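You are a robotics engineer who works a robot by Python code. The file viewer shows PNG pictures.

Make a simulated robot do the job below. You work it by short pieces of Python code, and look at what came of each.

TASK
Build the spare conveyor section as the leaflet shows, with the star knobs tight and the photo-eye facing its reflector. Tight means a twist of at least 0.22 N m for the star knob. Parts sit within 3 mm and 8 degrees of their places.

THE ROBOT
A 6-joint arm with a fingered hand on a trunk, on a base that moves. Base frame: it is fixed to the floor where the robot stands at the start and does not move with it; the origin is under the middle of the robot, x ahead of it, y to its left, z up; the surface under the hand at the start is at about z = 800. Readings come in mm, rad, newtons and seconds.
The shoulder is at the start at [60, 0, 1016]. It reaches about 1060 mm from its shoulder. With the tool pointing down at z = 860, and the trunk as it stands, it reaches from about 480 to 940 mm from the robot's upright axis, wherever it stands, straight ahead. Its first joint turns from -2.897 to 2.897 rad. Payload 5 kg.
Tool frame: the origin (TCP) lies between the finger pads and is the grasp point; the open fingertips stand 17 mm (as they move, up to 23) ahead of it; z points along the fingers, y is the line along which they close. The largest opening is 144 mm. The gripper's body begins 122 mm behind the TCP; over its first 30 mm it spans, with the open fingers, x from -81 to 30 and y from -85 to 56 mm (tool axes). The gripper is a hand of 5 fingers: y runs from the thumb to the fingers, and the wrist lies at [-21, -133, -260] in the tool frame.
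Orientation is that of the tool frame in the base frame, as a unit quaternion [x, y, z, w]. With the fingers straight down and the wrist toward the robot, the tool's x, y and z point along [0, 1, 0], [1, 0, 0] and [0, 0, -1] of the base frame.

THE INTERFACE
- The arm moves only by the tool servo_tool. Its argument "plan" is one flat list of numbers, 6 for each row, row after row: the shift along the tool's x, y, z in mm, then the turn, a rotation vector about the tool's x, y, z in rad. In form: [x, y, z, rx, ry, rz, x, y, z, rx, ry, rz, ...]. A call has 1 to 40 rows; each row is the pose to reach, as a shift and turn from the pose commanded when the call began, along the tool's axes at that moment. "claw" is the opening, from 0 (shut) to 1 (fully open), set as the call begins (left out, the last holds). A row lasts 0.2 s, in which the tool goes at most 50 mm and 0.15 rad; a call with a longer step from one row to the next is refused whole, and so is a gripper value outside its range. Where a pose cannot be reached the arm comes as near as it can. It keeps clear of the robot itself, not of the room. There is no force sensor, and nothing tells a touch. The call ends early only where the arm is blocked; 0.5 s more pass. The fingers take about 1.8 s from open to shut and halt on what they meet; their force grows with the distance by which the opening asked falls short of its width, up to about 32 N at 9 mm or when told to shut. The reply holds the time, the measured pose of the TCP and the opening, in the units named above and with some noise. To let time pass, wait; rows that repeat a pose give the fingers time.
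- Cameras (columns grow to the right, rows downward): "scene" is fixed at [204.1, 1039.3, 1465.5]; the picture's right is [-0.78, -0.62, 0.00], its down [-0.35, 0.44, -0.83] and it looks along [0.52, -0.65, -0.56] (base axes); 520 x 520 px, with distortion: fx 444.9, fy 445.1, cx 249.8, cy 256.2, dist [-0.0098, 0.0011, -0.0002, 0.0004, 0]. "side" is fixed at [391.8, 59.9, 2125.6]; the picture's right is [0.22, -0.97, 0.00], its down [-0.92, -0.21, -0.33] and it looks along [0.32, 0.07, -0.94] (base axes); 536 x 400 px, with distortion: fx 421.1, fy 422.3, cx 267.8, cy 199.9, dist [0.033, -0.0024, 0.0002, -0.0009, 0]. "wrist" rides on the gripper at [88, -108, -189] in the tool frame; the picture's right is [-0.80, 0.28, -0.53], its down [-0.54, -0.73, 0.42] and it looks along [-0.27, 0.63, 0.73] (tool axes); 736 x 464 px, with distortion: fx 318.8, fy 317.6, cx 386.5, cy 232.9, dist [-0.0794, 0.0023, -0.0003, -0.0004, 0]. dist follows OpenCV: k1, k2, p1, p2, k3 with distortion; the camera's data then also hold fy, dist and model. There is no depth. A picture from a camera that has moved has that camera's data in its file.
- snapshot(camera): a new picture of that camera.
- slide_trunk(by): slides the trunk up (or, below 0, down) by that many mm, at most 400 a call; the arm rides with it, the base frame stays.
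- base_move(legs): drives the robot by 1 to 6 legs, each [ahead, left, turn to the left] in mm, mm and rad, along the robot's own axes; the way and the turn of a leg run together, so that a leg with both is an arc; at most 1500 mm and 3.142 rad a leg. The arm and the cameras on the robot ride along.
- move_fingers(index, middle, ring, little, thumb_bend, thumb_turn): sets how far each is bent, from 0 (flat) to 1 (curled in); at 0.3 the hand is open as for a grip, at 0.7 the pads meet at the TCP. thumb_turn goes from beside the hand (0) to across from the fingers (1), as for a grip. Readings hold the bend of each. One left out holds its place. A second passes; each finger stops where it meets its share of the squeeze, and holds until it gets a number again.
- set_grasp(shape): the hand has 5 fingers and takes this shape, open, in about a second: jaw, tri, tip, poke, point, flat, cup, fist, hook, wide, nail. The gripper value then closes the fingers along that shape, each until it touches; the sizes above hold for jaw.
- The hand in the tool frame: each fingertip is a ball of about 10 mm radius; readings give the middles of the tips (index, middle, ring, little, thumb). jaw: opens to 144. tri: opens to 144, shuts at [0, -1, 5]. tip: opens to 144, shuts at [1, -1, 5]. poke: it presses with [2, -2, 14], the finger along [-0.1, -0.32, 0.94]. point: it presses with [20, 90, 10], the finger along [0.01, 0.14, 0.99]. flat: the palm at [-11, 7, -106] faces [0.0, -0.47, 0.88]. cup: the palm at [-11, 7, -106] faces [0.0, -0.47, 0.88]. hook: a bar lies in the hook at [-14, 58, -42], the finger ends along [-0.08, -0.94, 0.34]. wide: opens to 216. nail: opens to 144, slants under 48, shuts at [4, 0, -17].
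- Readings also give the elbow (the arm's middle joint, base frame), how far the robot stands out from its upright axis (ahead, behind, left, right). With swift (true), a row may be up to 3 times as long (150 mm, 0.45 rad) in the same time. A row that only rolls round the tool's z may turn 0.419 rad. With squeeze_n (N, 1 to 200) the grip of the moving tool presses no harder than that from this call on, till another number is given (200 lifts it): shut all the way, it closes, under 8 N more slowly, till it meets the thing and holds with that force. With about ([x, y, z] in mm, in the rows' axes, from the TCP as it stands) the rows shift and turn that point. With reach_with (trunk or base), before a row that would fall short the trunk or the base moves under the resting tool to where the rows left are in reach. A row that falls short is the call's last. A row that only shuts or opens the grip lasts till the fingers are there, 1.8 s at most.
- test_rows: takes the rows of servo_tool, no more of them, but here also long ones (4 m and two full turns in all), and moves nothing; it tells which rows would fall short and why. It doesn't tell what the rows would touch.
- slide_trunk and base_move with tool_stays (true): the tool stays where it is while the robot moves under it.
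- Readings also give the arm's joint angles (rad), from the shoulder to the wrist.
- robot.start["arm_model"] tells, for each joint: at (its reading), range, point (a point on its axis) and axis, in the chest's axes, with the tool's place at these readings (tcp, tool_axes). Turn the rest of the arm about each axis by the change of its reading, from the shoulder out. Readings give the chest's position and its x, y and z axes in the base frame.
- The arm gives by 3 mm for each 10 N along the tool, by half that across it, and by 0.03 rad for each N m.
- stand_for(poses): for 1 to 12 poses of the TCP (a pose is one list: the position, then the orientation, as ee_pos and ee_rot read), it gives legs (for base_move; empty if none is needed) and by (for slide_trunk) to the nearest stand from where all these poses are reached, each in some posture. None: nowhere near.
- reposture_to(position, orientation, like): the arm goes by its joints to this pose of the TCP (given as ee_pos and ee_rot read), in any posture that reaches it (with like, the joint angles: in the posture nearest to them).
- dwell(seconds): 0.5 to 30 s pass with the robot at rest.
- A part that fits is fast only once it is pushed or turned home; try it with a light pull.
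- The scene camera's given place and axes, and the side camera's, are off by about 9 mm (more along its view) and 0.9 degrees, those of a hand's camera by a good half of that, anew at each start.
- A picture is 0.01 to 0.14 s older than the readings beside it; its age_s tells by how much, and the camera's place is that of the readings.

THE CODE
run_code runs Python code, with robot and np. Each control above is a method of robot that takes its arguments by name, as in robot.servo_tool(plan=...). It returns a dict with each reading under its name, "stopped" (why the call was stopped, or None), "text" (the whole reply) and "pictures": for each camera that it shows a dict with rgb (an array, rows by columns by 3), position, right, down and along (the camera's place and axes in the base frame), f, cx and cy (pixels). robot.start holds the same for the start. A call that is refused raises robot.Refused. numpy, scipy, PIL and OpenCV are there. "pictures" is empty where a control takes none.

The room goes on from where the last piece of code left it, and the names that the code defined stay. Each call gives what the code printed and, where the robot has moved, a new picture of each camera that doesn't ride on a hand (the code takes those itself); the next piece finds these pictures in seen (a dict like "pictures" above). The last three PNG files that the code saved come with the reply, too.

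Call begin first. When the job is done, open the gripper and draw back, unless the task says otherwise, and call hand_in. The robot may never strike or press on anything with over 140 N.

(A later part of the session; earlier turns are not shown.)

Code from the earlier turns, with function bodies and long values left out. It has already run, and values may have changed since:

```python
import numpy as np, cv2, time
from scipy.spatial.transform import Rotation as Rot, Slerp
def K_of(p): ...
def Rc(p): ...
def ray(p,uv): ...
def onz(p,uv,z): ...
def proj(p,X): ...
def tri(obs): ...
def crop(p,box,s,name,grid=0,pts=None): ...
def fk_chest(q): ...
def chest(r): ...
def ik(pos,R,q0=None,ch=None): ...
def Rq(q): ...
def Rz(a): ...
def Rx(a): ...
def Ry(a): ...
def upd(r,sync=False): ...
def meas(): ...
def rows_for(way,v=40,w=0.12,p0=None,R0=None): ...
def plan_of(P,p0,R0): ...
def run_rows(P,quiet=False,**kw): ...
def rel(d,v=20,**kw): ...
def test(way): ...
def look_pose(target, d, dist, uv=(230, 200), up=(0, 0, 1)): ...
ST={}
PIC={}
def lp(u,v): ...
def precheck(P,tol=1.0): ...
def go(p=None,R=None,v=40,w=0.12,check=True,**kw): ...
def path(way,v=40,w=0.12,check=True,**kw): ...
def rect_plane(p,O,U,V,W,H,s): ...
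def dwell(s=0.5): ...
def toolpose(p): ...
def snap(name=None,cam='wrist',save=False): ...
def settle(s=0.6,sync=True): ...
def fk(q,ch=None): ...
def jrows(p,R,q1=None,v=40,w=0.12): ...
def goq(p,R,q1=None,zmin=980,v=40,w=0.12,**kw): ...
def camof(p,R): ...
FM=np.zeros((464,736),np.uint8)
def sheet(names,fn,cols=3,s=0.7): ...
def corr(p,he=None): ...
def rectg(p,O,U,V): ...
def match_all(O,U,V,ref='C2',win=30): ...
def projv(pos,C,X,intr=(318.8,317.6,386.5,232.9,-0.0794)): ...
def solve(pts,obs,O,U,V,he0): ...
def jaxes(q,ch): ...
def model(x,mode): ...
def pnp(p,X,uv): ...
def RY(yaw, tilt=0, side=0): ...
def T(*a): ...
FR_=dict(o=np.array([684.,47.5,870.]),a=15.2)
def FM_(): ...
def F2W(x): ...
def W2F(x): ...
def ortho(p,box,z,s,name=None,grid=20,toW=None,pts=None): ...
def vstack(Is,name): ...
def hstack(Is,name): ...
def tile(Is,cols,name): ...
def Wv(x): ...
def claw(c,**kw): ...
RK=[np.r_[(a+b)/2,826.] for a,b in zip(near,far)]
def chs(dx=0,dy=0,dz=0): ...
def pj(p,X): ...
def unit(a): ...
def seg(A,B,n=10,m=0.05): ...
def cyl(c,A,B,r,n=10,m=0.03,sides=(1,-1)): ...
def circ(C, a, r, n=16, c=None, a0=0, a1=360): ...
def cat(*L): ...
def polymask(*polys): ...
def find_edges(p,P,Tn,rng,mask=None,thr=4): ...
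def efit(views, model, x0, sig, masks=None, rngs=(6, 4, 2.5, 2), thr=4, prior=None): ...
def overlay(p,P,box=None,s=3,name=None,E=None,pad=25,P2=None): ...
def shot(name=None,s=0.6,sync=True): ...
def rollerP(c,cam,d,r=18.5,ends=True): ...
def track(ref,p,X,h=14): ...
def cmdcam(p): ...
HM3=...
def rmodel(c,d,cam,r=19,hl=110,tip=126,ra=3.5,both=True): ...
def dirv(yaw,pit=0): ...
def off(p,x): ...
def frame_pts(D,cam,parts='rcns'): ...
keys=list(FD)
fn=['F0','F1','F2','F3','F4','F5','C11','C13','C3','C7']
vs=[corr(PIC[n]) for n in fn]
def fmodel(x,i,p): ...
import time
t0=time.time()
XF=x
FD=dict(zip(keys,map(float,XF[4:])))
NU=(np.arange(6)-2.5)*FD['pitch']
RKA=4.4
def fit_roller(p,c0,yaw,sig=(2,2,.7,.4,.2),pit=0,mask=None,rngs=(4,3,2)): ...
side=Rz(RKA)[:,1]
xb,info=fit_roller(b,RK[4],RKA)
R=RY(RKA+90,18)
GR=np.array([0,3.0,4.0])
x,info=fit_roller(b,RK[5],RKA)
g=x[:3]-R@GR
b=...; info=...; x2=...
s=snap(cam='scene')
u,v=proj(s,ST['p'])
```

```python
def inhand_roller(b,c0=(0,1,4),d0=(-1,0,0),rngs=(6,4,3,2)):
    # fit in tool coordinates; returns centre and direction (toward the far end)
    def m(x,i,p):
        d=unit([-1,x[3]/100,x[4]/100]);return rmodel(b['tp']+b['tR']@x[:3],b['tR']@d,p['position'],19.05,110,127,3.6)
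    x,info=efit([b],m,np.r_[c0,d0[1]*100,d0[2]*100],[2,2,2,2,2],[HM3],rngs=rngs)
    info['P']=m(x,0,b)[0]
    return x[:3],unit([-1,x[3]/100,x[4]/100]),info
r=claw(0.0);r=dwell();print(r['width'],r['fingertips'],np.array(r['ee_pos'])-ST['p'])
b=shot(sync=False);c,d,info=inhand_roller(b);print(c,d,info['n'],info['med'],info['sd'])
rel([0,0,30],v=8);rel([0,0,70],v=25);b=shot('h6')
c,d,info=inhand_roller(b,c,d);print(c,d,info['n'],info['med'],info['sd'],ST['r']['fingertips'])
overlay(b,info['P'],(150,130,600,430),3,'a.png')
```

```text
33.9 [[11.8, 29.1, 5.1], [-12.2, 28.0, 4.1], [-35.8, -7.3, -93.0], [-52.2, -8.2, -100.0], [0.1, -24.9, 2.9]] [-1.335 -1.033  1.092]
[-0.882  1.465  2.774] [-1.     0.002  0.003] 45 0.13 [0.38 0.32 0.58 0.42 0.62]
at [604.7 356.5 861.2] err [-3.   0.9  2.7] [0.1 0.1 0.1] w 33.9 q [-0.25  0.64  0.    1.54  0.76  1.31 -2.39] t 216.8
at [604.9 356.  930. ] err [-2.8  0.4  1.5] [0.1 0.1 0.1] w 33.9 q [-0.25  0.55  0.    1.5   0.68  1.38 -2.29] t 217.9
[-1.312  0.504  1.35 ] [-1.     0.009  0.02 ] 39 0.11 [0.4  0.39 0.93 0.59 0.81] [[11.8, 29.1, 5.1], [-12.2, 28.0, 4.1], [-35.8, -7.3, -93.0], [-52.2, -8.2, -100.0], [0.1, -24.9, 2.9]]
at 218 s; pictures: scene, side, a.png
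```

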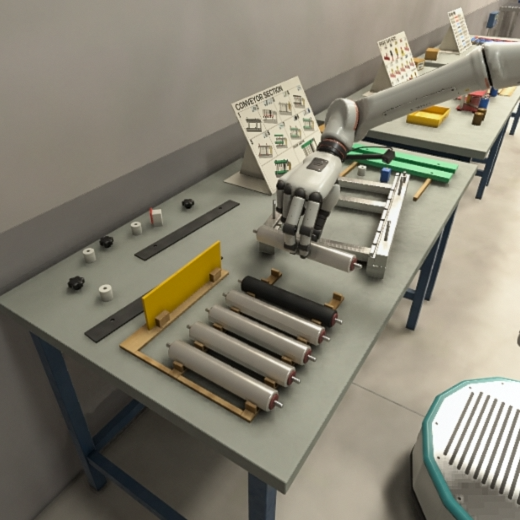

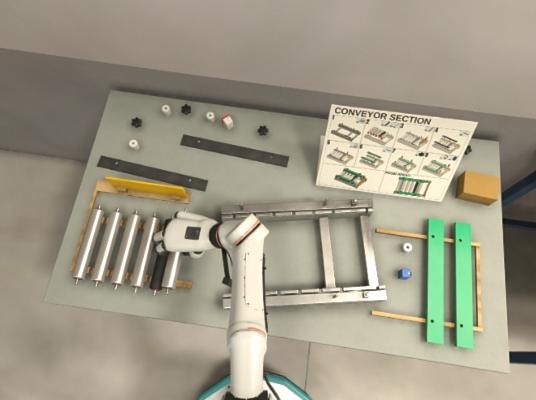

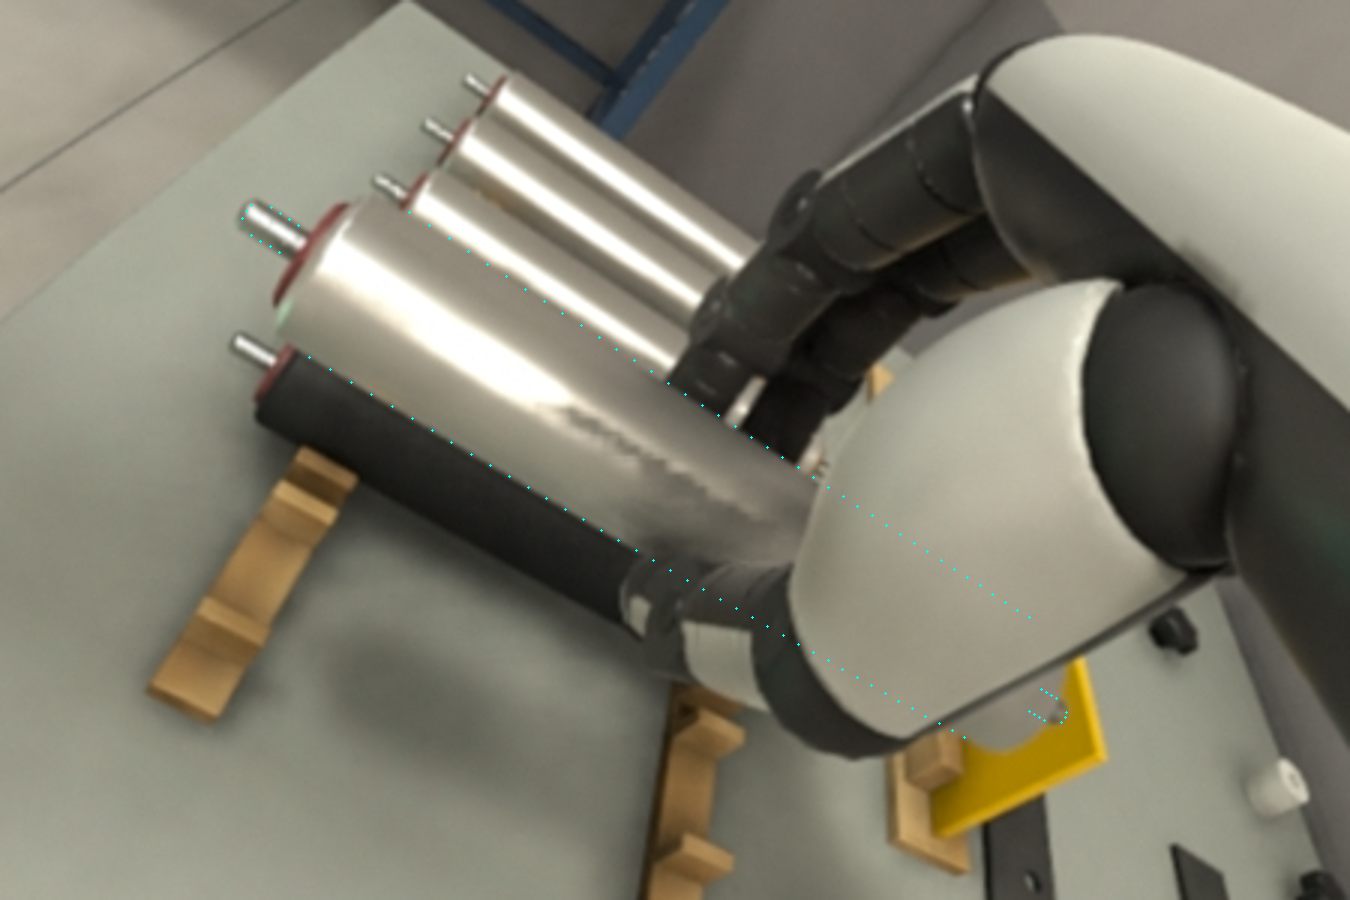

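```python
HM3=polymask([(362,258),(378,220),(410,178),(475,135),(560,140),(736,220),(736,464),(640,464),(560,326),(452,383),(435,388),(415,384),(396,368),(362,356),(350,330),(362,312),(408,314),(416,292),(385,286)])
def hullmask(p,*sets,grow=3):
    M=np.zeros(p['rgb'].shape[:2],np.uint8)
    for X in sets:
        uv=pj(p,X);uv=uv[uv[:,0]>-99]
        if len(uv)>2: cv2.fillConvexPoly(M,cv2.convexHull(uv.round().astype(np.int32)),1)
    return cv2.dilate(M,np.ones((2*grow+1,)*2,np.uint8)) if grow else M
def cylsets(A,B,r,n=6):
    A=np.array(A,float);B=np.array(B,float)
    return [np.vstack([circ(A+(B-A)*t/n,B-A,r,12)[0] for t in(k,k+1)]) for k in range(n)]
def rollersets(c,d): return cylsets(c-d*112,c+d*112,19)+cylsets(c-d*127,c+d*127,4)
def frameW(cam,parts='rcns'):
    P,Tn=frame_pts(FD,W2F(cam),parts);return F2W(P),Tn@FM_().T
def moved(p,x):
    # camera moved by x (shift of the TCP, turn about it in deg)
    dR=Rot.from_rotvec(np.radians(x[3:6])).as_matrix();q=dict(p);q['tp']=p['tp']+x[:3];q['tR']=dR@p['tR'];return corr(q)
def localize(p,PT,mask,sig=(1.2,1.2,1.2,.2,.2,.2),rngs=(4,3,2),sync=True):
    P,Tn=PT;t=p['tp']
    def m(x,i,pp):
        dR=Rot.from_rotvec(np.radians(x[3:6])).as_matrix()
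        return t+(P-t-x[:3])@dR,Tn@dR
    x,info=efit([p],m,np.zeros(6),sig,[mask],rngs=rngs)
    q=moved(p,x);info['x']=x
    if sync: ST['p']=q['tp'].copy();ST['R']=q['tR'].copy()
    return q,info
def align(a,b):
    a=unit(a);b=unit(b);v=np.cross(a,b);s=np.linalg.norm(v)
    return np.eye(3) if s<1e-9 else Rot.from_rotvec(v/s*np.arctan2(s,a@b)).as_matrix()
PLACED=[]
def roller_pose(i,h,c,d,tilt):
    R=RY(FR_['a']+90,tilt);R=align(R@d,FM_()[:,1])@R
    return F2W([NU[i],0,h])-R@c,R
def roller_look(c,d,name=None,sync=True):
    b=shot(name,sync=False);c,d,i1=inhand_roller(b,c,d,rngs=(3,2))
    M=HM3|hullmask(b,*rollersets(b['tp']+b['tR']@c,b['tR']@d),*[s for k in PLACED for s in rollersets(F2W([NU[k],0,-6]),FM_()[:,1])])
    q,i2=localize(b,frameW(b['position']),M,sync=sync)
    C=q['tp']+q['tR']@c;D=q['tR']@d
    print('in hand',c.round(1),d,i1['n'],i1['med'],'| loc',i2['x'].round(2),i2['n'],i2['med'],'| ends',W2F(C-127*D).round(1),W2F(C+127*D).round(1))
    return q,c,d,np.vstack([rmodel(C,D,q['position'],19,110,127)[0],frameW(q['position'])[0]])
c,d,info=inhand_roller(b,c,d);print(c,d,info['n'],info['med'],info['sd'])
p,R=roller_pose(5,110,c,d,-15)
path([(ST['p']*[1,1,0]+[0,0,985],None),(p,R)],v=35,w=.08)
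p,R=roller_pose(5,30,c,d,-15);go(p,R,v=20)
q,c,d,P=roller_look(c,d,'pl6')
overlay(q,P,(60,0,660,464),2.5,'a.png')
```

```text
[-1.717  0.06   0.419] [-0.999  0.014  0.029] 46 0.18 [0.35 0.37 0.76 0.47 0.73]
at [ 727.3 -100.   979.7] err [ 1.3  0.  -0.2] [-0.2 -0.1  0. ] w 33.5 q [ 0.22  0.91  0.    0.6  -0.44  2.23 -2.81] t 222.6
at [725.9 -98.8 898.3] err [-0.1  1.2 -1.6] [-0.2 -0.  -0.1] w 33.5 q [ 0.22  0.88  0.    0.84 -0.27  1.92 -2.71] t 223.9
in hand [-2.2 -0.   1.1] [-0.999  0.007  0.033] 21 0.25 | loc [-0.22  2.32  0.62 -0.14  0.22  0.04] 149 0.28 | ends [ 152.7 -124.5   28.2] [154.8 129.5  27.5]
at 224 s; pictures: scene, side, a.png
```

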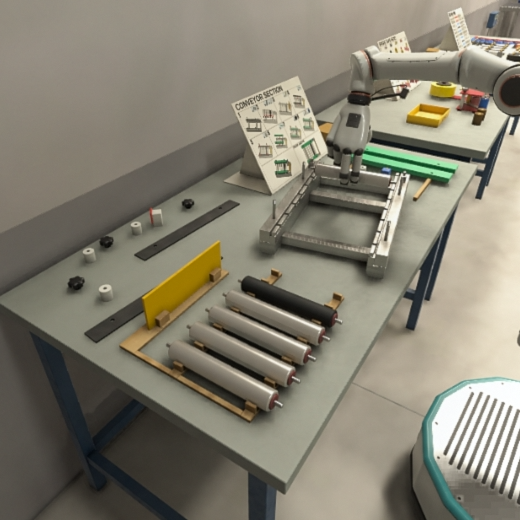

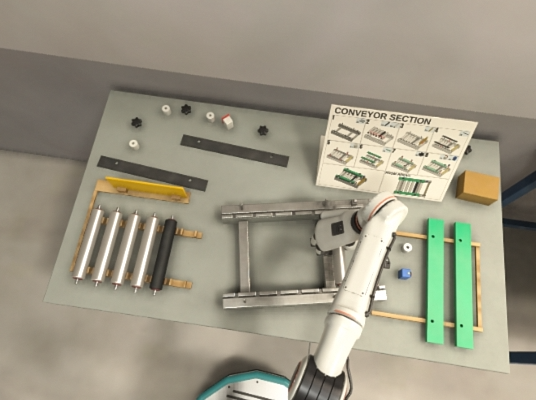

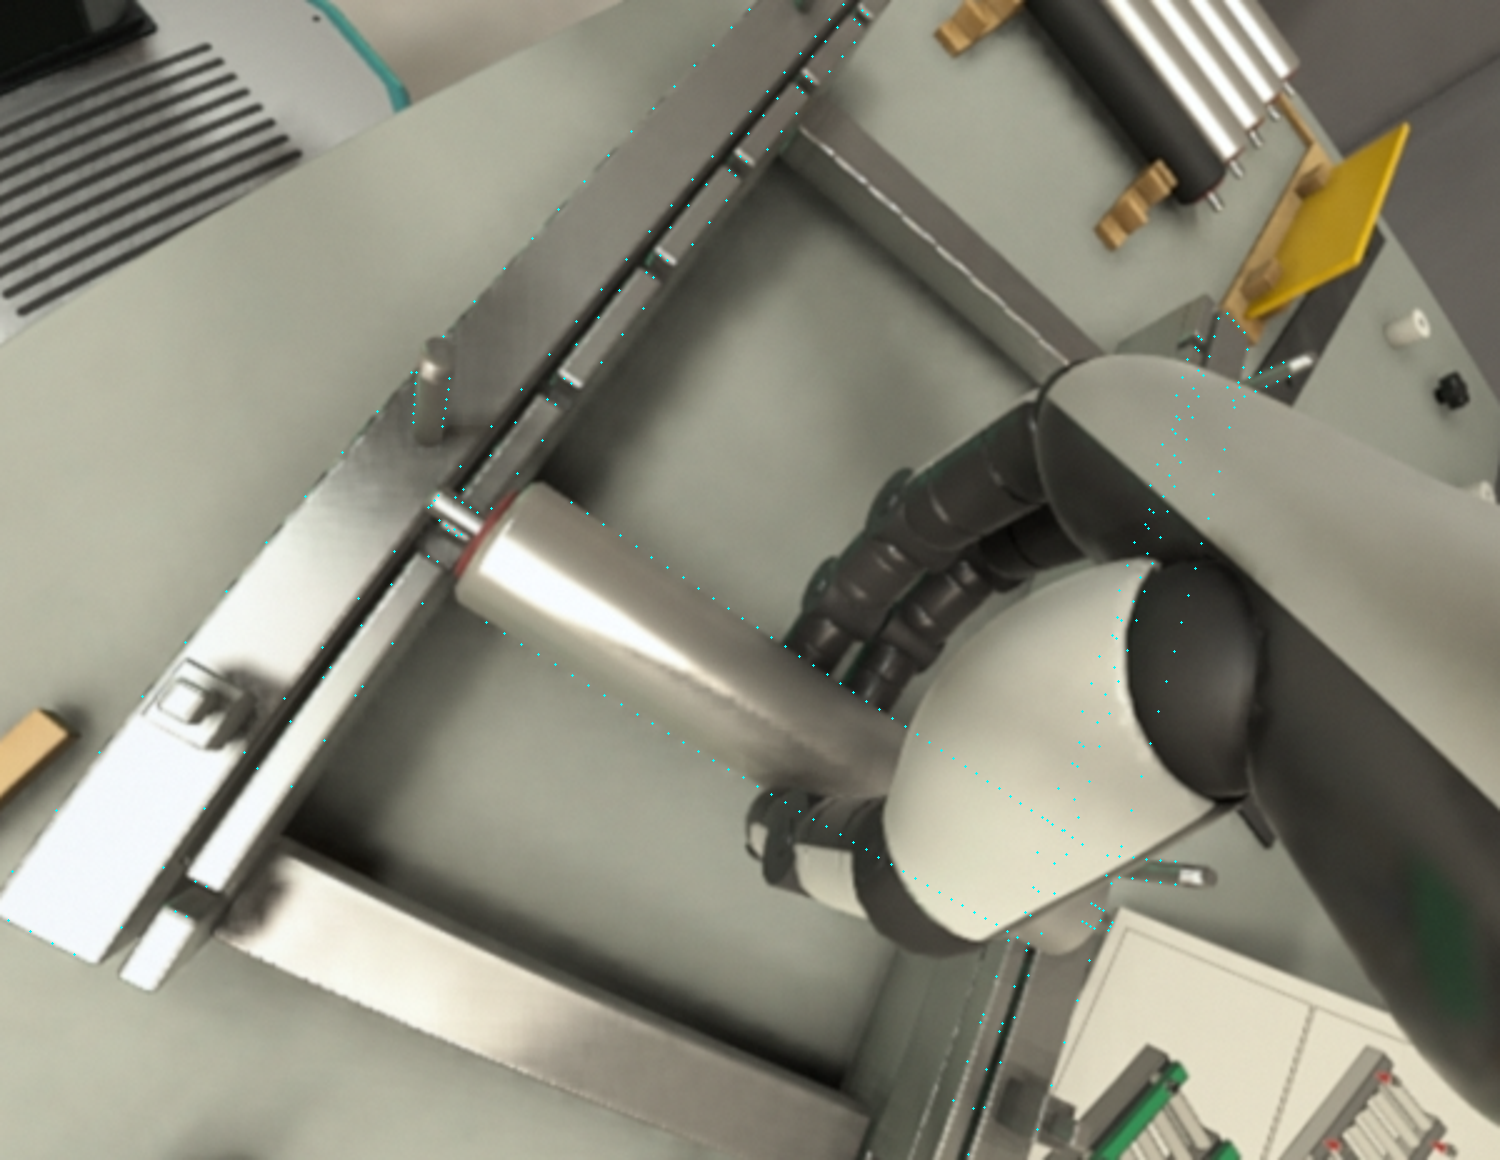

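```python
def inhand_roller(b,c0=(0,1,4),d0=(-1,0,0),rngs=(6,4,3,2)):
    def m(x,i,p):
        d=unit([-1,x[3]/100,x[4]/100]);return rmodel(b['tp']+b['tR']@x[:3],b['tR']@d,p['position'],19.05,110,127,3.6)
    x,info=efit([b],m,np.r_[c0[0],1.2,2.3,0,0],[2,1.2,.7,1.5,1.0],[HM3],rngs=rngs,thr=2.5)
    info['P']=m(x,0,b)[0]
    return x[:3],unit([-1,x[3]/100,x[4]/100]),info
for n in['h6','pl6']:
    cc,dd,info=inhand_roller(corr(PIC[n]),c,rngs=(4,3,2));print(n,cc,dd,info['n'],info['med'],info['sd'])
c,d=cc,dd
p,R=roller_pose(5,9,c,d,-15);go(p,R,v=8)
q,c,d,P=roller_look(c,d,'pl6b')
hstack([overlay(q,P,(200,150,330,280),6),overlay(q,P,(440,310,570,440),6)],'a.png')
```

```text
h6 [-0.915  0.949  2.27 ] [-1.     0.003  0.008] 40 0.12 [0.39 0.28 0.52 0.36 0.58]
pl6 [-1.096  1.877  2.227] [-1.     0.007  0.001] 30 0.34 [0.44 0.34 0.51 0.39 0.6 ]
at [ 726.2 -101.8  884.2] err [-0.7 -0.7  3.1] [ 0.5 -0.3 -0.1] w 33.5 q [ 0.22  0.92  0.    0.81 -0.28  1.94 -2.72] t 225.4
in hand [-1.3  1.5  1.9] [-1.    -0.005  0.003] 34 0.38 | loc [ 0.71  1.08  0.45 -0.04  0.08  0.07] 165 0.24 | ends [ 153.3 -126.5    9.5] [156.7 127.5  11.3]
at 226 s; pictures: scene, side, a.png
```

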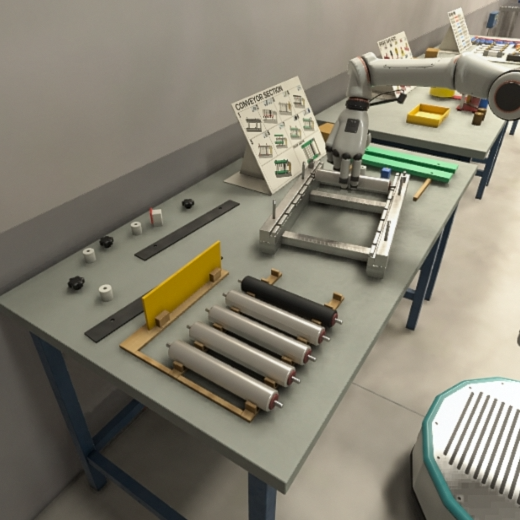

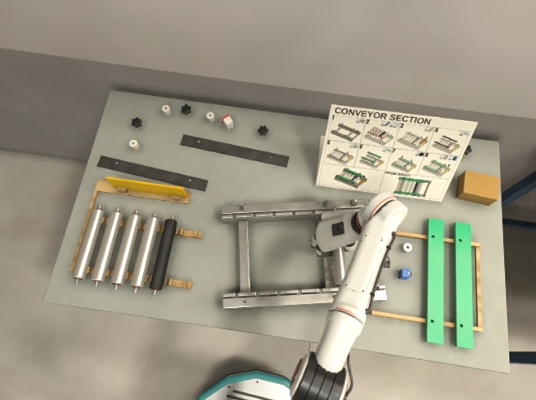

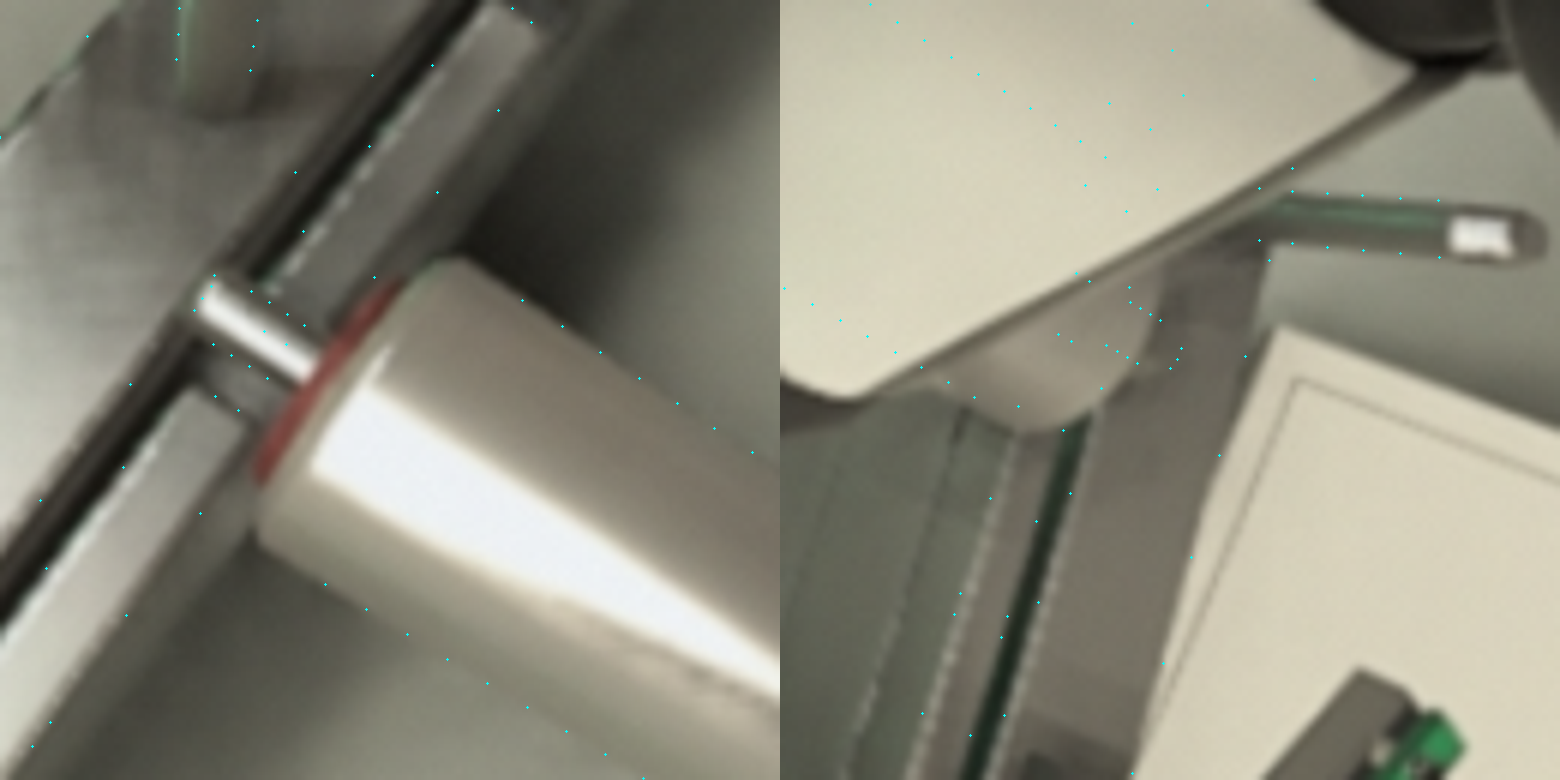

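```python
def roller_look(c,d,name=None,sync=True):
    b=shot(name,sync=False)
    M=HM3|hullmask(b,*rollersets(b['tp']+b['tR']@c,b['tR']@d),*[s for k in PLACED for s in rollersets(F2W([NU[k],0,-6]),FM_()[:,1])])
    q,i2=localize(b,frameW(b['position']),M,sync=sync)
    C=q['tp']+q['tR']@c;D=q['tR']@d
    print('loc',i2['x'].round(2),i2['n'],i2['med'],'| ends',W2F(C-127*D).round(1),W2F(C+127*D).round(1),'lag',(q['tp']-ST['p']).round(1))
    return q,np.vstack([rmodel(C,D,q['position'],19,110,127)[0],frameW(q['position'])[0]])
c,d,info=inhand_roller(corr(PIC['h6']),c,rngs=(4,3,2))
p,R=roller_pose(5,5,c,d,-15);go(p,R,v=4)
q,P=roller_look(c,d)
for h in(0,-4,-8):
    p,R=roller_pose(5,h,c,d,-15);go(p,R,v=3)
    q,P=roller_look(c,d,'pl6c',sync=False)
hstack([overlay(q,P,(200,150,330,280),6),overlay(q,P,(440,310,570,440),6)],'a.png')
```

```text
at [ 727.5 -101.2  877.1] err [ 0.6 -1.   0.1] [-0.2  0.3  0.1] w 33.5 q [ 0.22  0.92  0.    0.83 -0.29  1.92 -2.72] t 226.7
loc [0.17 1.21 0.4  0.02 0.14 0.03] 161 0.29 | ends [ 154.8 -127.8    5.5] [154.2 126.2   4.4] lag [0. 0. 0.]
at [ 725.9 -102.5  872.8] err [-1.  -2.3  0.8] [-0.  -0.1  0. ] w 33.3 q [ 0.22  0.92  0.    0.83 -0.27  1.91 -2.71] t 228.1
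loc [-0.92  1.02  0.02 -0.03  0.1   0.1 ] 161 0.22 | ends [ 154.9 -126.3   -0.1] [154.3 127.7   0.4] lag [0.7 0.2 0.2]
at [ 726.8 -101.1  869. ] err [-0.1 -0.9  1. ] [-0.  -0.1  0. ] w 33.3 q [ 0.22  0.92  0.    0.84 -0.27  1.9  -2.71] t 229.6
loc [-0.72  1.75  0.34 -0.03  0.2   0.14] 163 0.23 | ends [ 154.6 -125.9   -3.8] [154.3 128.1  -3.3] lag [1.  0.4 0.4]
at [ 725.9 -101.2  865.4] err [-1.  -1.   1.4] [-0.  -0.1  0. ] w 33.4 q [ 0.22  0.92  0.    0.85 -0.26  1.88 -2.71] t 230.8
loc [-0.02 -0.15  0.75 -0.1   0.17  0.07] 163 0.25 | ends [ 154.6 -126.4   -8.2] [154.3 127.6  -7.6] lag [0.5 0.3 0.1]
at 231 s; pictures: scene, side, a.png
```

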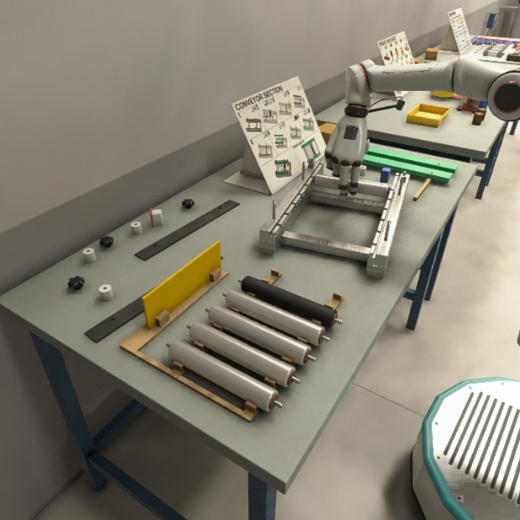

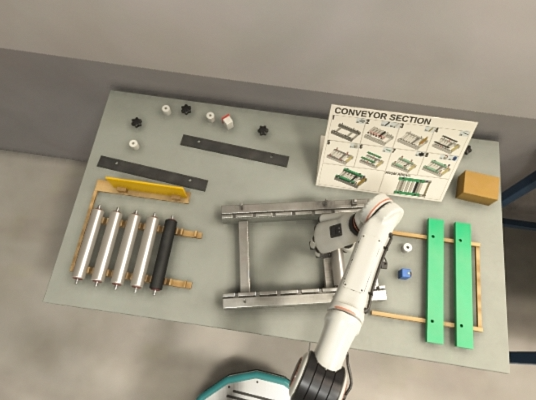

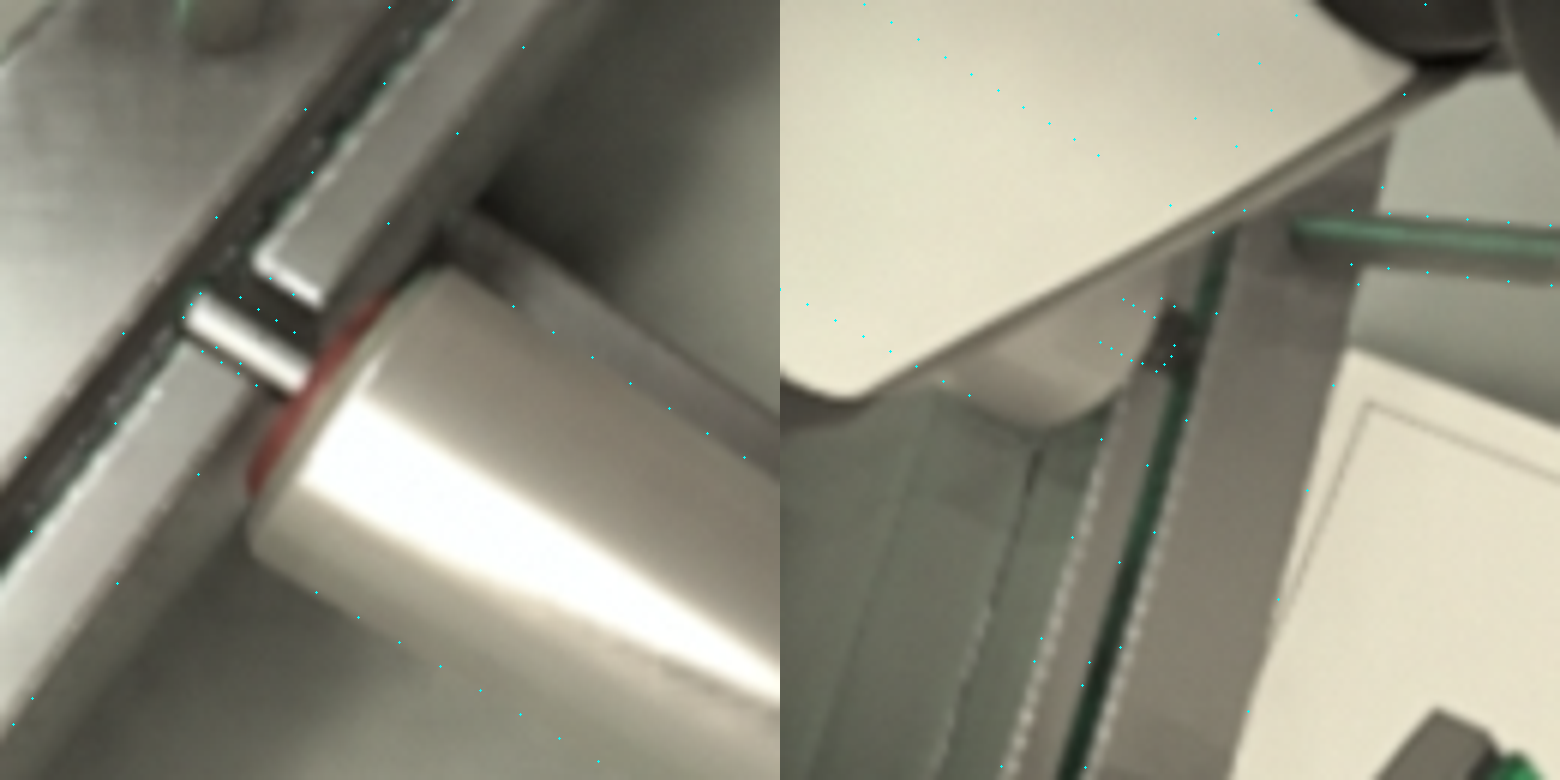

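```python
p,R=roller_pose(5,-10,c,d,-15);go(p,R,v=3);q,P=roller_look(c,d,sync=False)
r=claw(0.30);r=dwell();print(r['width'],r['fingertips'])
go(ST['p']-ST['R'][:,2]*30,v=8);go(ST['p']-ST['R'][:,2]*60,v=25)
PLACED.append(5)
def check_roller(i,name=None):
    b=shot(name,sync=False)
    M=HM3|hullmask(b,*[s for k in PLACED for s in rollersets(F2W([NU[k],0,-8]),FM_()[:,1])])
    q,i2=localize(b,frameW(b['position']),M)
    x,info=fit_roller(q,F2W([NU[i],0,-8]),FR_['a'],sig=(2,2,2,.5,.5));D=dirv(x[3],x[4])
    print('seat',W2F(x[:3]-127*D).round(1),W2F(x[:3]+127*D).round(1),info['n'],info['med'],info['sd'],'loc',i2['x'].round(2),i2['med'])
    return q,rmodel(x[:3],D,q['position'],19,110,127)[0]
q,P=check_roller(5);overlay(q,P,None,3,'a.png')
```

```text
at [ 725.8 -101.   865.2] err [-1.1 -0.8  3.2] [ 0.  -0.3 -0.1] w 32.9 q [ 0.22  0.92  0.    0.85 -0.26  1.88 -2.71] t 231.8
loc [ 0.04 -0.14  0.76 -0.1   0.18  0.06] 164 0.22 | ends [ 154.1 -126.1   -8.5] [154.2 127.9  -7.6] lag [0.7 0.7 1.9]
44.6 [[12.6, 31.8, 5.3], [-12.0, 31.5, 5.8], [-35.8, -9.5, -79.0], [-52.1, -11.9, -88.4], [-0.6, -32.9, 3.9]]
at [723.9 -95.2 891.3] err [-0.7 -2.4  0.4] [ 0.  -0.2  0.3] w 44.6 q [ 0.21  0.9   0.    0.83 -0.28  1.94 -2.71] t 235.5
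at [719.  -78.8 948.3] err [-0.9 -0.8 -0.6] [ 0.1 -0.2  0.1] w 44.6 q [ 0.19  0.86  0.    0.76 -0.36  2.08 -2.74] t 236.5
seat [ 154.2 -127.    -9.2] [154.3 127.   -8.9] 43 0.1 [0.38 0.22 1.4  0.12 0.48] loc [ 0.16 -0.16 -0.17 -0.03  0.1  -0.01] 0.32
at 237 s; pictures: scene, side, a.png
```

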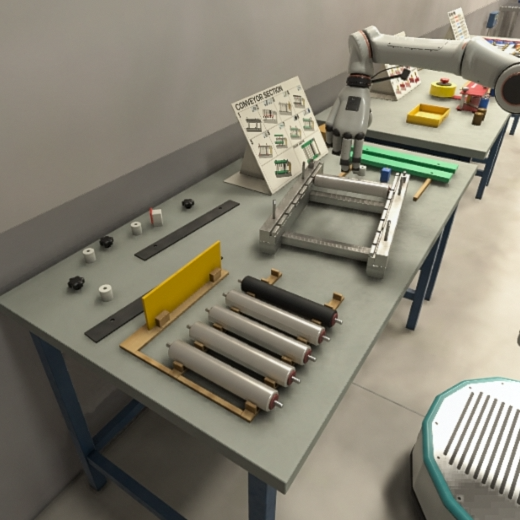

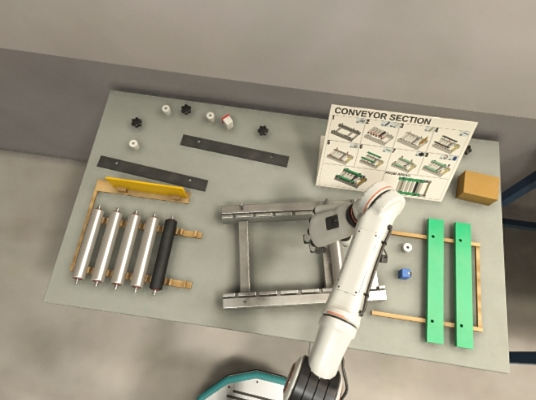

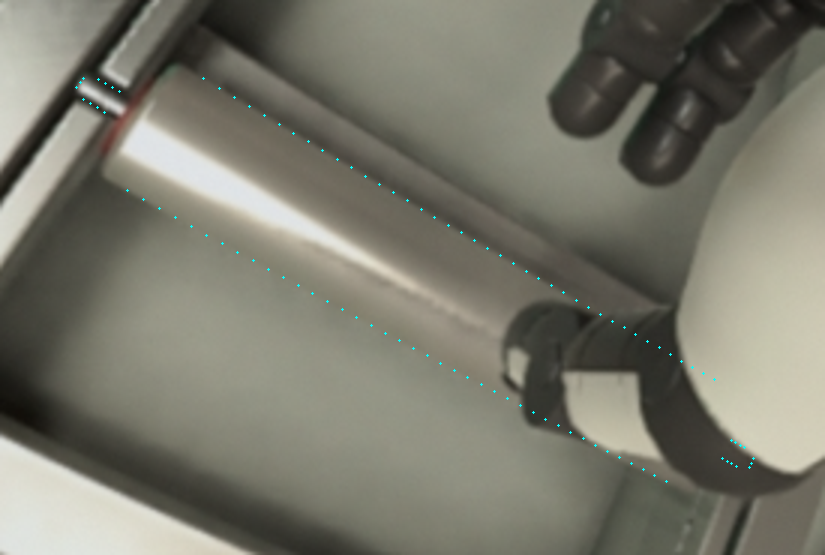

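```python
def pick_roller(i,tilt=18):
    R=RY(RKA+90,tilt);g=RK[i]-R@GR;z=R[:,2]
    if ST['p'][2]<975: go(ST['p']*[1,1,0]+[0,0,975])
    path([((g-z*60)*[1,1,0]+[0,0,975],R),(g-z*60,R)],v=45,claw=0.33)
    b=shot();x,info=fit_roller(b,RK[i],RKA);print('fit',x,info['n'],info['med'])
    g=x[:3]-R@GR;go(g-z*18,R,v=15,quiet=True)
    b=shot();x,info=fit_roller(b,RK[i],RKA);print('fit',x,info['n'],info['med'])
    g=x[:3]-R@GR;go(g,R,v=5)
    b=shot(sync=False);x,info=fit_roller(b,RK[i],RKA);t=(x[:3]-b['tp'])@b['tR'];print('in tool',t)
    if abs(t[2]-GR[2])>2.5 or abs(t[1]-GR[1])>3.5: raise RuntimeError('not at depth')
    claw(0.0);r=dwell();print(r['width'],r['fingertips'])
    rel([0,0,25],v=8,quiet=True);rel([0,0,60],v=25,quiet=True);b=shot('h%d'%i)
    c,d,info=inhand_roller(b,(t[0],1,2),rngs=(5,4,3,2));print('in hand',c,d,info['n'],info['med'],info['sd'])
    return c,d,overlay(b,info['P'],(190,150,560,420),2)
def hover_roller(i,c,d,tilt=-18):
    p,R=roller_pose(i,110,c,d,tilt)
    path([(ST['p']*[1,1,0]+[0,0,980],None),(p,R)],v=35,w=.08)
    p,R=roller_pose(i,30,c,d,tilt);go(p,R,v=20,quiet=True);q,P=roller_look(c,d)
    p,R=roller_pose(i,9,c,d,tilt);go(p,R,v=8,quiet=True);q,P=roller_look(c,d)
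    return overlay(q,P,(190,150,560,420),2)
c,d,I1=pick_roller(4);I2=hover_roller(4,c,d);hstack([I1,I2],'a.png')
```

```text
at [719.7 -78.3 974.9] err [-1.  -0.3 -0.1] [ 0.  -0.2  0. ] w 44.6 q [ 0.19  0.87  0.    0.68 -0.41  2.18 -2.77] t 237.7
at [603.7 396.8 888.1] err [-1.  -0.4  3.2] [-0.2  0.2  0.2] w 48.7 q [-0.32  0.63  0.    1.49  0.76  1.28 -2.29] t 241.6
fit [604.366 421.435 825.993   4.852   0.051] 58 0.55
fit [603.696 419.885 825.349   4.203   0.111] 52 0.16
at [602.1 413.4 829.6] err [-1.9 -2.4  1.4] [-0.   0.3  0.4] w 48.7 q [-0.34  0.73  0.    1.49  0.84  1.21 -2.36] t 245.1
in tool [1.653 4.742 5.059]
36.5 [[11.6, 31.3, 5.6], [-12.9, 30.9, 5.5], [-34.6, -9.6, -91.0], [-52.3, -9.3, -99.7], [0.0, -21.8, 3.0]]
in hand [1.151 4.258 2.497] [-1.    -0.003 -0.014] 49 0.31 [0.33 0.26 0.44 0.36 0.52]
at [711.2 -40.4 980.8] err [-1.6  2.6 -2.4] [0.3 0.2 0. ] w 36.1 q [ 0.12  0.8   0.    0.77 -0.42  2.11 -2.66] t 254.9
loc [ 0.54  0.92 -0.53 -0.02  0.07  0.07] 160 0.25 | ends [  90.1 -127.9   26.8] [ 89.7 126.1  26.3] lag [0. 0. 0.]
loc [-0.14  1.17 -1.67 -0.04  0.02  0.15] 151 0.28 | ends [  92.3 -126.5   11.3] [ 91.9 127.5  10.9] lag [0. 0. 0.]
at 258 s; pictures: scene, side, a.png
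```

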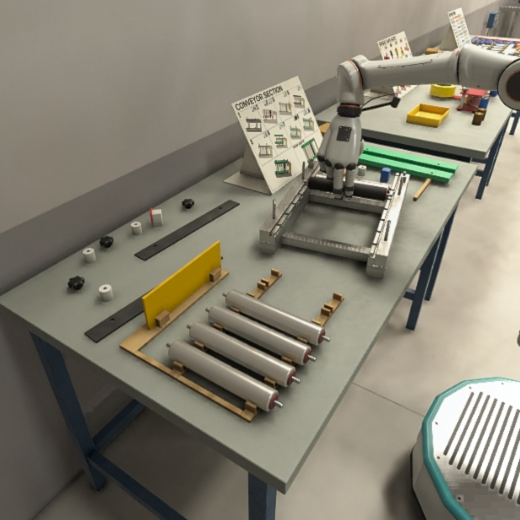

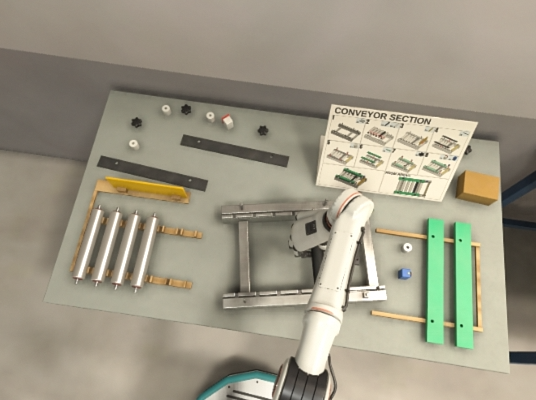

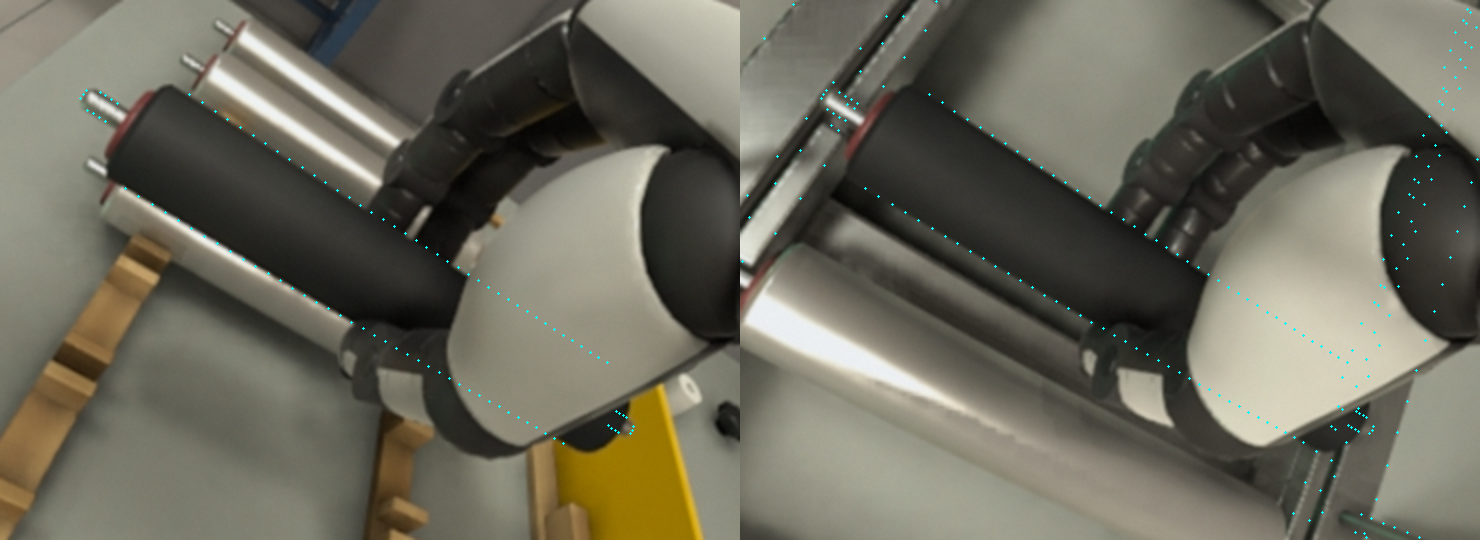

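```python
def inhand_roller(b,c0=(0,1,4),d0=(-1,0,0),rngs=(6,4,3,2)):
    f=np.array(ST['r']['fingertips']);y0=(f[:2,1].mean()+f[4,1])/2-.6
    def m(x,i,p):
        d=unit([-1,x[3]/100,x[4]/100]);return rmodel(b['tp']+b['tR']@x[:3],b['tR']@d,p['position'],19.05+x[5],110,127,3.6)
    x,info=efit([b],m,np.r_[c0[0],y0,2.3,0,0,0],[2,1.2,.7,1.5,.7,.3],[HM3],rngs=rngs,thr=2.5)
    info['P']=m(x,0,b)[0]
    return x[:3],unit([-1,x[3]/100,x[4]/100]),info
b=shot(sync=False);print(inhand_roller(corr(PIC['h4']),c,rngs=(4,3,2))[:2])
c,d,info=inhand_roller(b,c,rngs=(4,3,2));print(c,d,info['n'],info['med'])
def lower_roller(i,c,d,tilt=-18):
    p,R=roller_pose(i,5,c,d,tilt);go(p,R,v=4,quiet=True);q,P=roller_look(c,d)
    for h in(-2,-8.8):
        p,R=roller_pose(i,h,c,d,tilt);go(p,R,v=3,quiet=True);q,P=roller_look(c,d,sync=False)
        if (q['tp']-ST['p'])[2]>2.5: print('RESIST');break
    return q,P
q,P=lower_roller(4,c,d)
hstack([overlay(q,P,(200,150,330,280),6),overlay(q,P,(350,290,570,420),6)],'a.png')
```

```text
(array([0.79 , 3.74 , 1.951]), array([-1.   ,  0.001, -0.006]))
[1.766 3.648 2.135] [-1.     0.001 -0.004] 44 0.09
loc [-0.28  0.02 -0.3  -0.15  0.16  0.09] 138 0.22 | ends [  92.6 -126.8    3.6] [ 92.2 127.2   4.3] lag [0. 0. 0.]
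loc [-0.6   0.09 -0.26 -0.13  0.18  0.01] 142 0.24 | ends [  92.5 -127.3   -1.7] [ 92.3 126.7  -1. ] lag [-0.4  0.3  0.7]
loc [-0.47  0.18 -0.41 -0.09  0.16  0.01] 136 0.2 | ends [  93.1 -127.2   -7.2] [ 92.7 126.8  -6.8] lag [-0.1 -0.2  1.8]
at 263 s; pictures: scene, side
```

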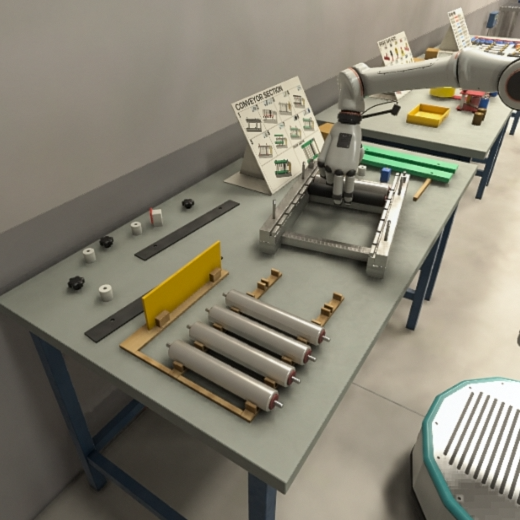

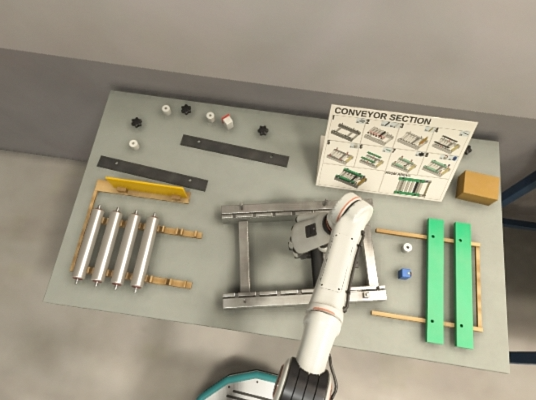

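```python
def release_roller(i,c):
    go(ST['p']+ST['R'][:,1]*(c[1]+.5)+[0,0,1],v=1.5,claw=0.30,quiet=True);r=dwell(.8);print(r['width'],r['fingertips'],np.array(r['ee_pos'])-ST['p'])
    go(ST['p']-ST['R'][:,2]*30,v=8,quiet=True);go(ST['p']-ST['R'][:,2]*60,v=25,quiet=True)
    PLACED.append(i);q,P=check_roller(i);return overlay(q,P,(150,150,520,420),2)
I0=overlay(q,P,(190,150,560,420),2)
I1=release_roller(4,c);hstack([I0,I1],'b.png')
```

```text
41.2 [[12.2, 30.5, 5.1], [-11.7, 30.9, 4.7], [-35.2, -5.9, -92.7], [-52.1, -7.6, -100.0], [-0.8, -25.6, 3.4]] [-0.46  -1.942  2.332]
seat [  92.1 -125.8   -9.3] [ 92.4 128.2  -9.4] 68 0.09 [0.34 0.13 1.11 0.1  0.48] loc [-0.32  2.29 -1.01 -0.11  0.11  0.07] 0.31
at 268 s; pictures: scene, side, b.png
```

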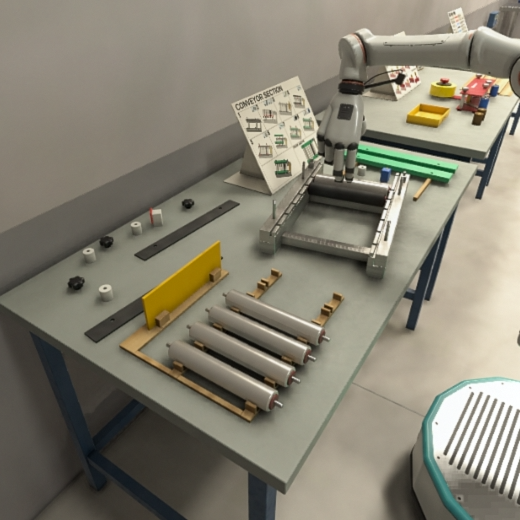

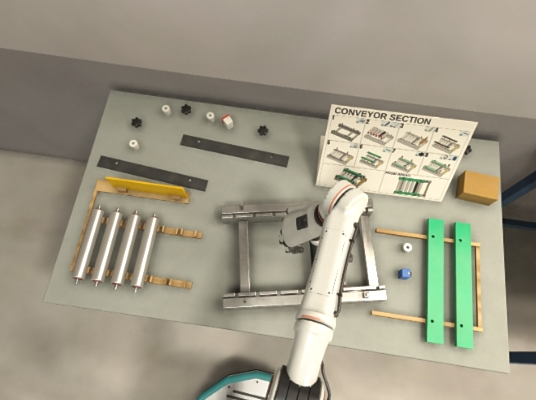

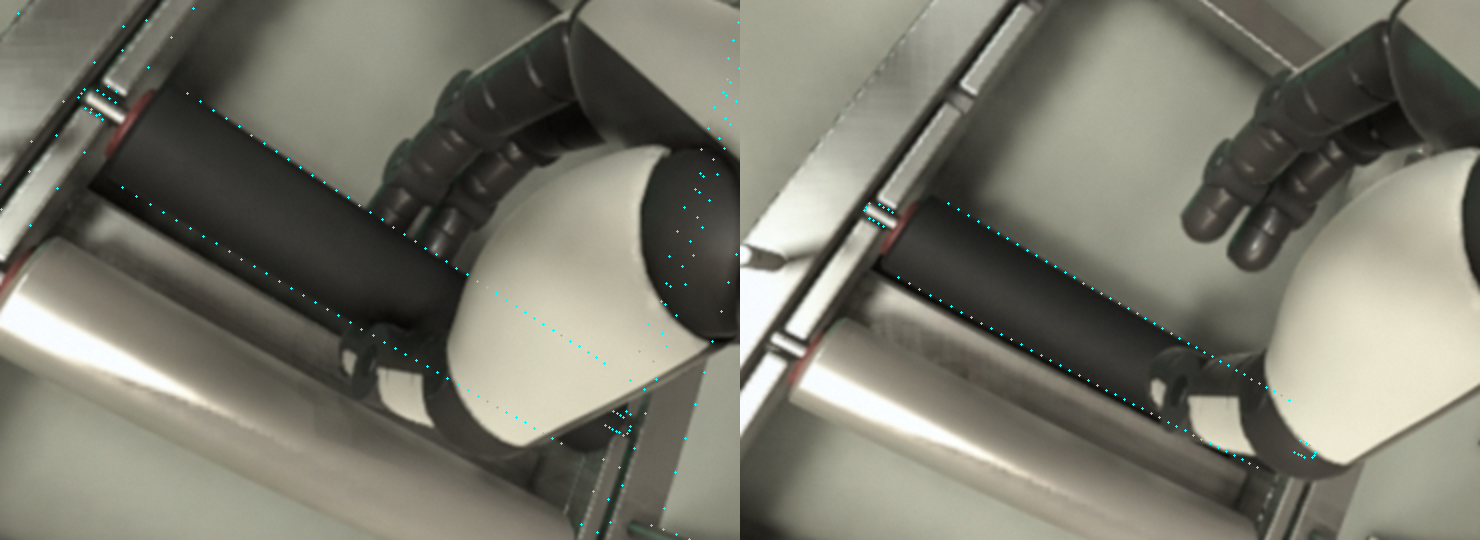

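```python
def do_roller(i):
    c,d,I1=pick_roller(i);I2=hover_roller(i,c,d,-23)
    q,P=lower_roller(i,c,d,-23);I2=overlay(q,P,(190,150,560,420),2)
    C=W2F(q['tp']+q['tR']@c)
    if C[2]>-5: hstack([I1,I2],'r%d.png'%i);raise RuntimeError('not down')
    I3=release_roller(i,c);hstack([I.resize((518,378)) for I in(I1,I2,I3)],'r%d.png'%i)
do_roller(3)
```

```text
at [704.1 -12.9 975.6] err [-0.5 -0.1  0.6] [ 0.2 -0.1  0.1] w 44.8 q [ 0.08  0.73  0.    0.9  -0.34  1.98 -2.57] t 268.5
at [602.4 455.5 886.7] err [1.7 0.3 1.8] [-0.3  0.2  0.2] w 48.2 q [-0.41  0.69  0.    1.4   0.79  1.22 -2.19] t 272.3
fit [599.075 478.269 824.998   4.324  -0.039] 59 0.1
fit [597.907 477.079 825.756   4.325  -0.086] 51 0.23
at [595.9 473.4 829.4] err [-2.3  0.4  0.8] [ 0.1 -0.5  0.2] w 48.2 q [-0.44  0.77  0.    1.42  0.89  1.13 -2.27] t 275.9
in tool [-0.7    2.806  3.46 ]
35.2 [[11.7, 29.3, 4.4], [-13.0, 30.7, 4.9], [-36.2, -8.3, -91.7], [-52.3, -8.1, -99.8], [-0.2, -22.5, 3.2]]
in hand [-0.502  4.146  2.547] [-1.    -0.006  0.005] 48 0.16 [0.37 0.32 0.51 0.35 0.54 0.11]
at [691.1  17.  983.3] err [-3.1  0.5 -0.2] [ 0.3  0.3 -0.4] w 34.8 q [ 0.    0.64  0.    1.02 -0.36  1.88 -2.46] t 286.2
loc [-0.3   0.33  0.47 -0.09  0.1   0.06] 137 0.39 | ends [  28.8 -130.1   30. ] [ 30.2 123.9  29.1] lag [0. 0. 0.]
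loc [-1.26  0.6   0.35 -0.09 -0.04 -0.03] 132 0.36 | ends [  30.9 -127.5    8.7] [ 30.1 126.5   8.7] lag [0. 0. 0.]
loc [ 0.33  0.52  0.24 -0.07 -0.07 -0.06] 132 0.35 | ends [  31.3 -127.3    5.4] [ 30.3 126.7   4.5] lag [0. 0. 0.]
loc [-0.32  0.8  -0.69 -0.06  0.06 -0.  ] 126 0.29 | ends [  30.  -126.    -2.1] [ 31.6 128.   -0.8] lag [0.9 0.4 0.6]
loc [-1.22  0.45  0.82 -0.03  0.09  0.09] 122 0.32 | ends [  29.5 -126.8   -9.1] [ 31.1 127.1  -8.2] lag [-0.1  0.7  0.1]
39.5 [[11.8, 29.5, 6.4], [-12.4, 30.7, 4.7], [-35.4, -6.1, -92.6], [-52.2, -6.1, -100.4], [-0.6, -28.2, 3.7]] [-0.874 -0.61   0.753]
seat [  30.  -126.3   -7.4] [ 30.5 127.7  -7.6] 73 0.07 [0.31 0.14 1.08 0.08 0.47] loc [-0.67  0.25 -0.04 -0.1   0.07  0.04] 0.34
at 299 s; pictures: scene, side, r3.png
```

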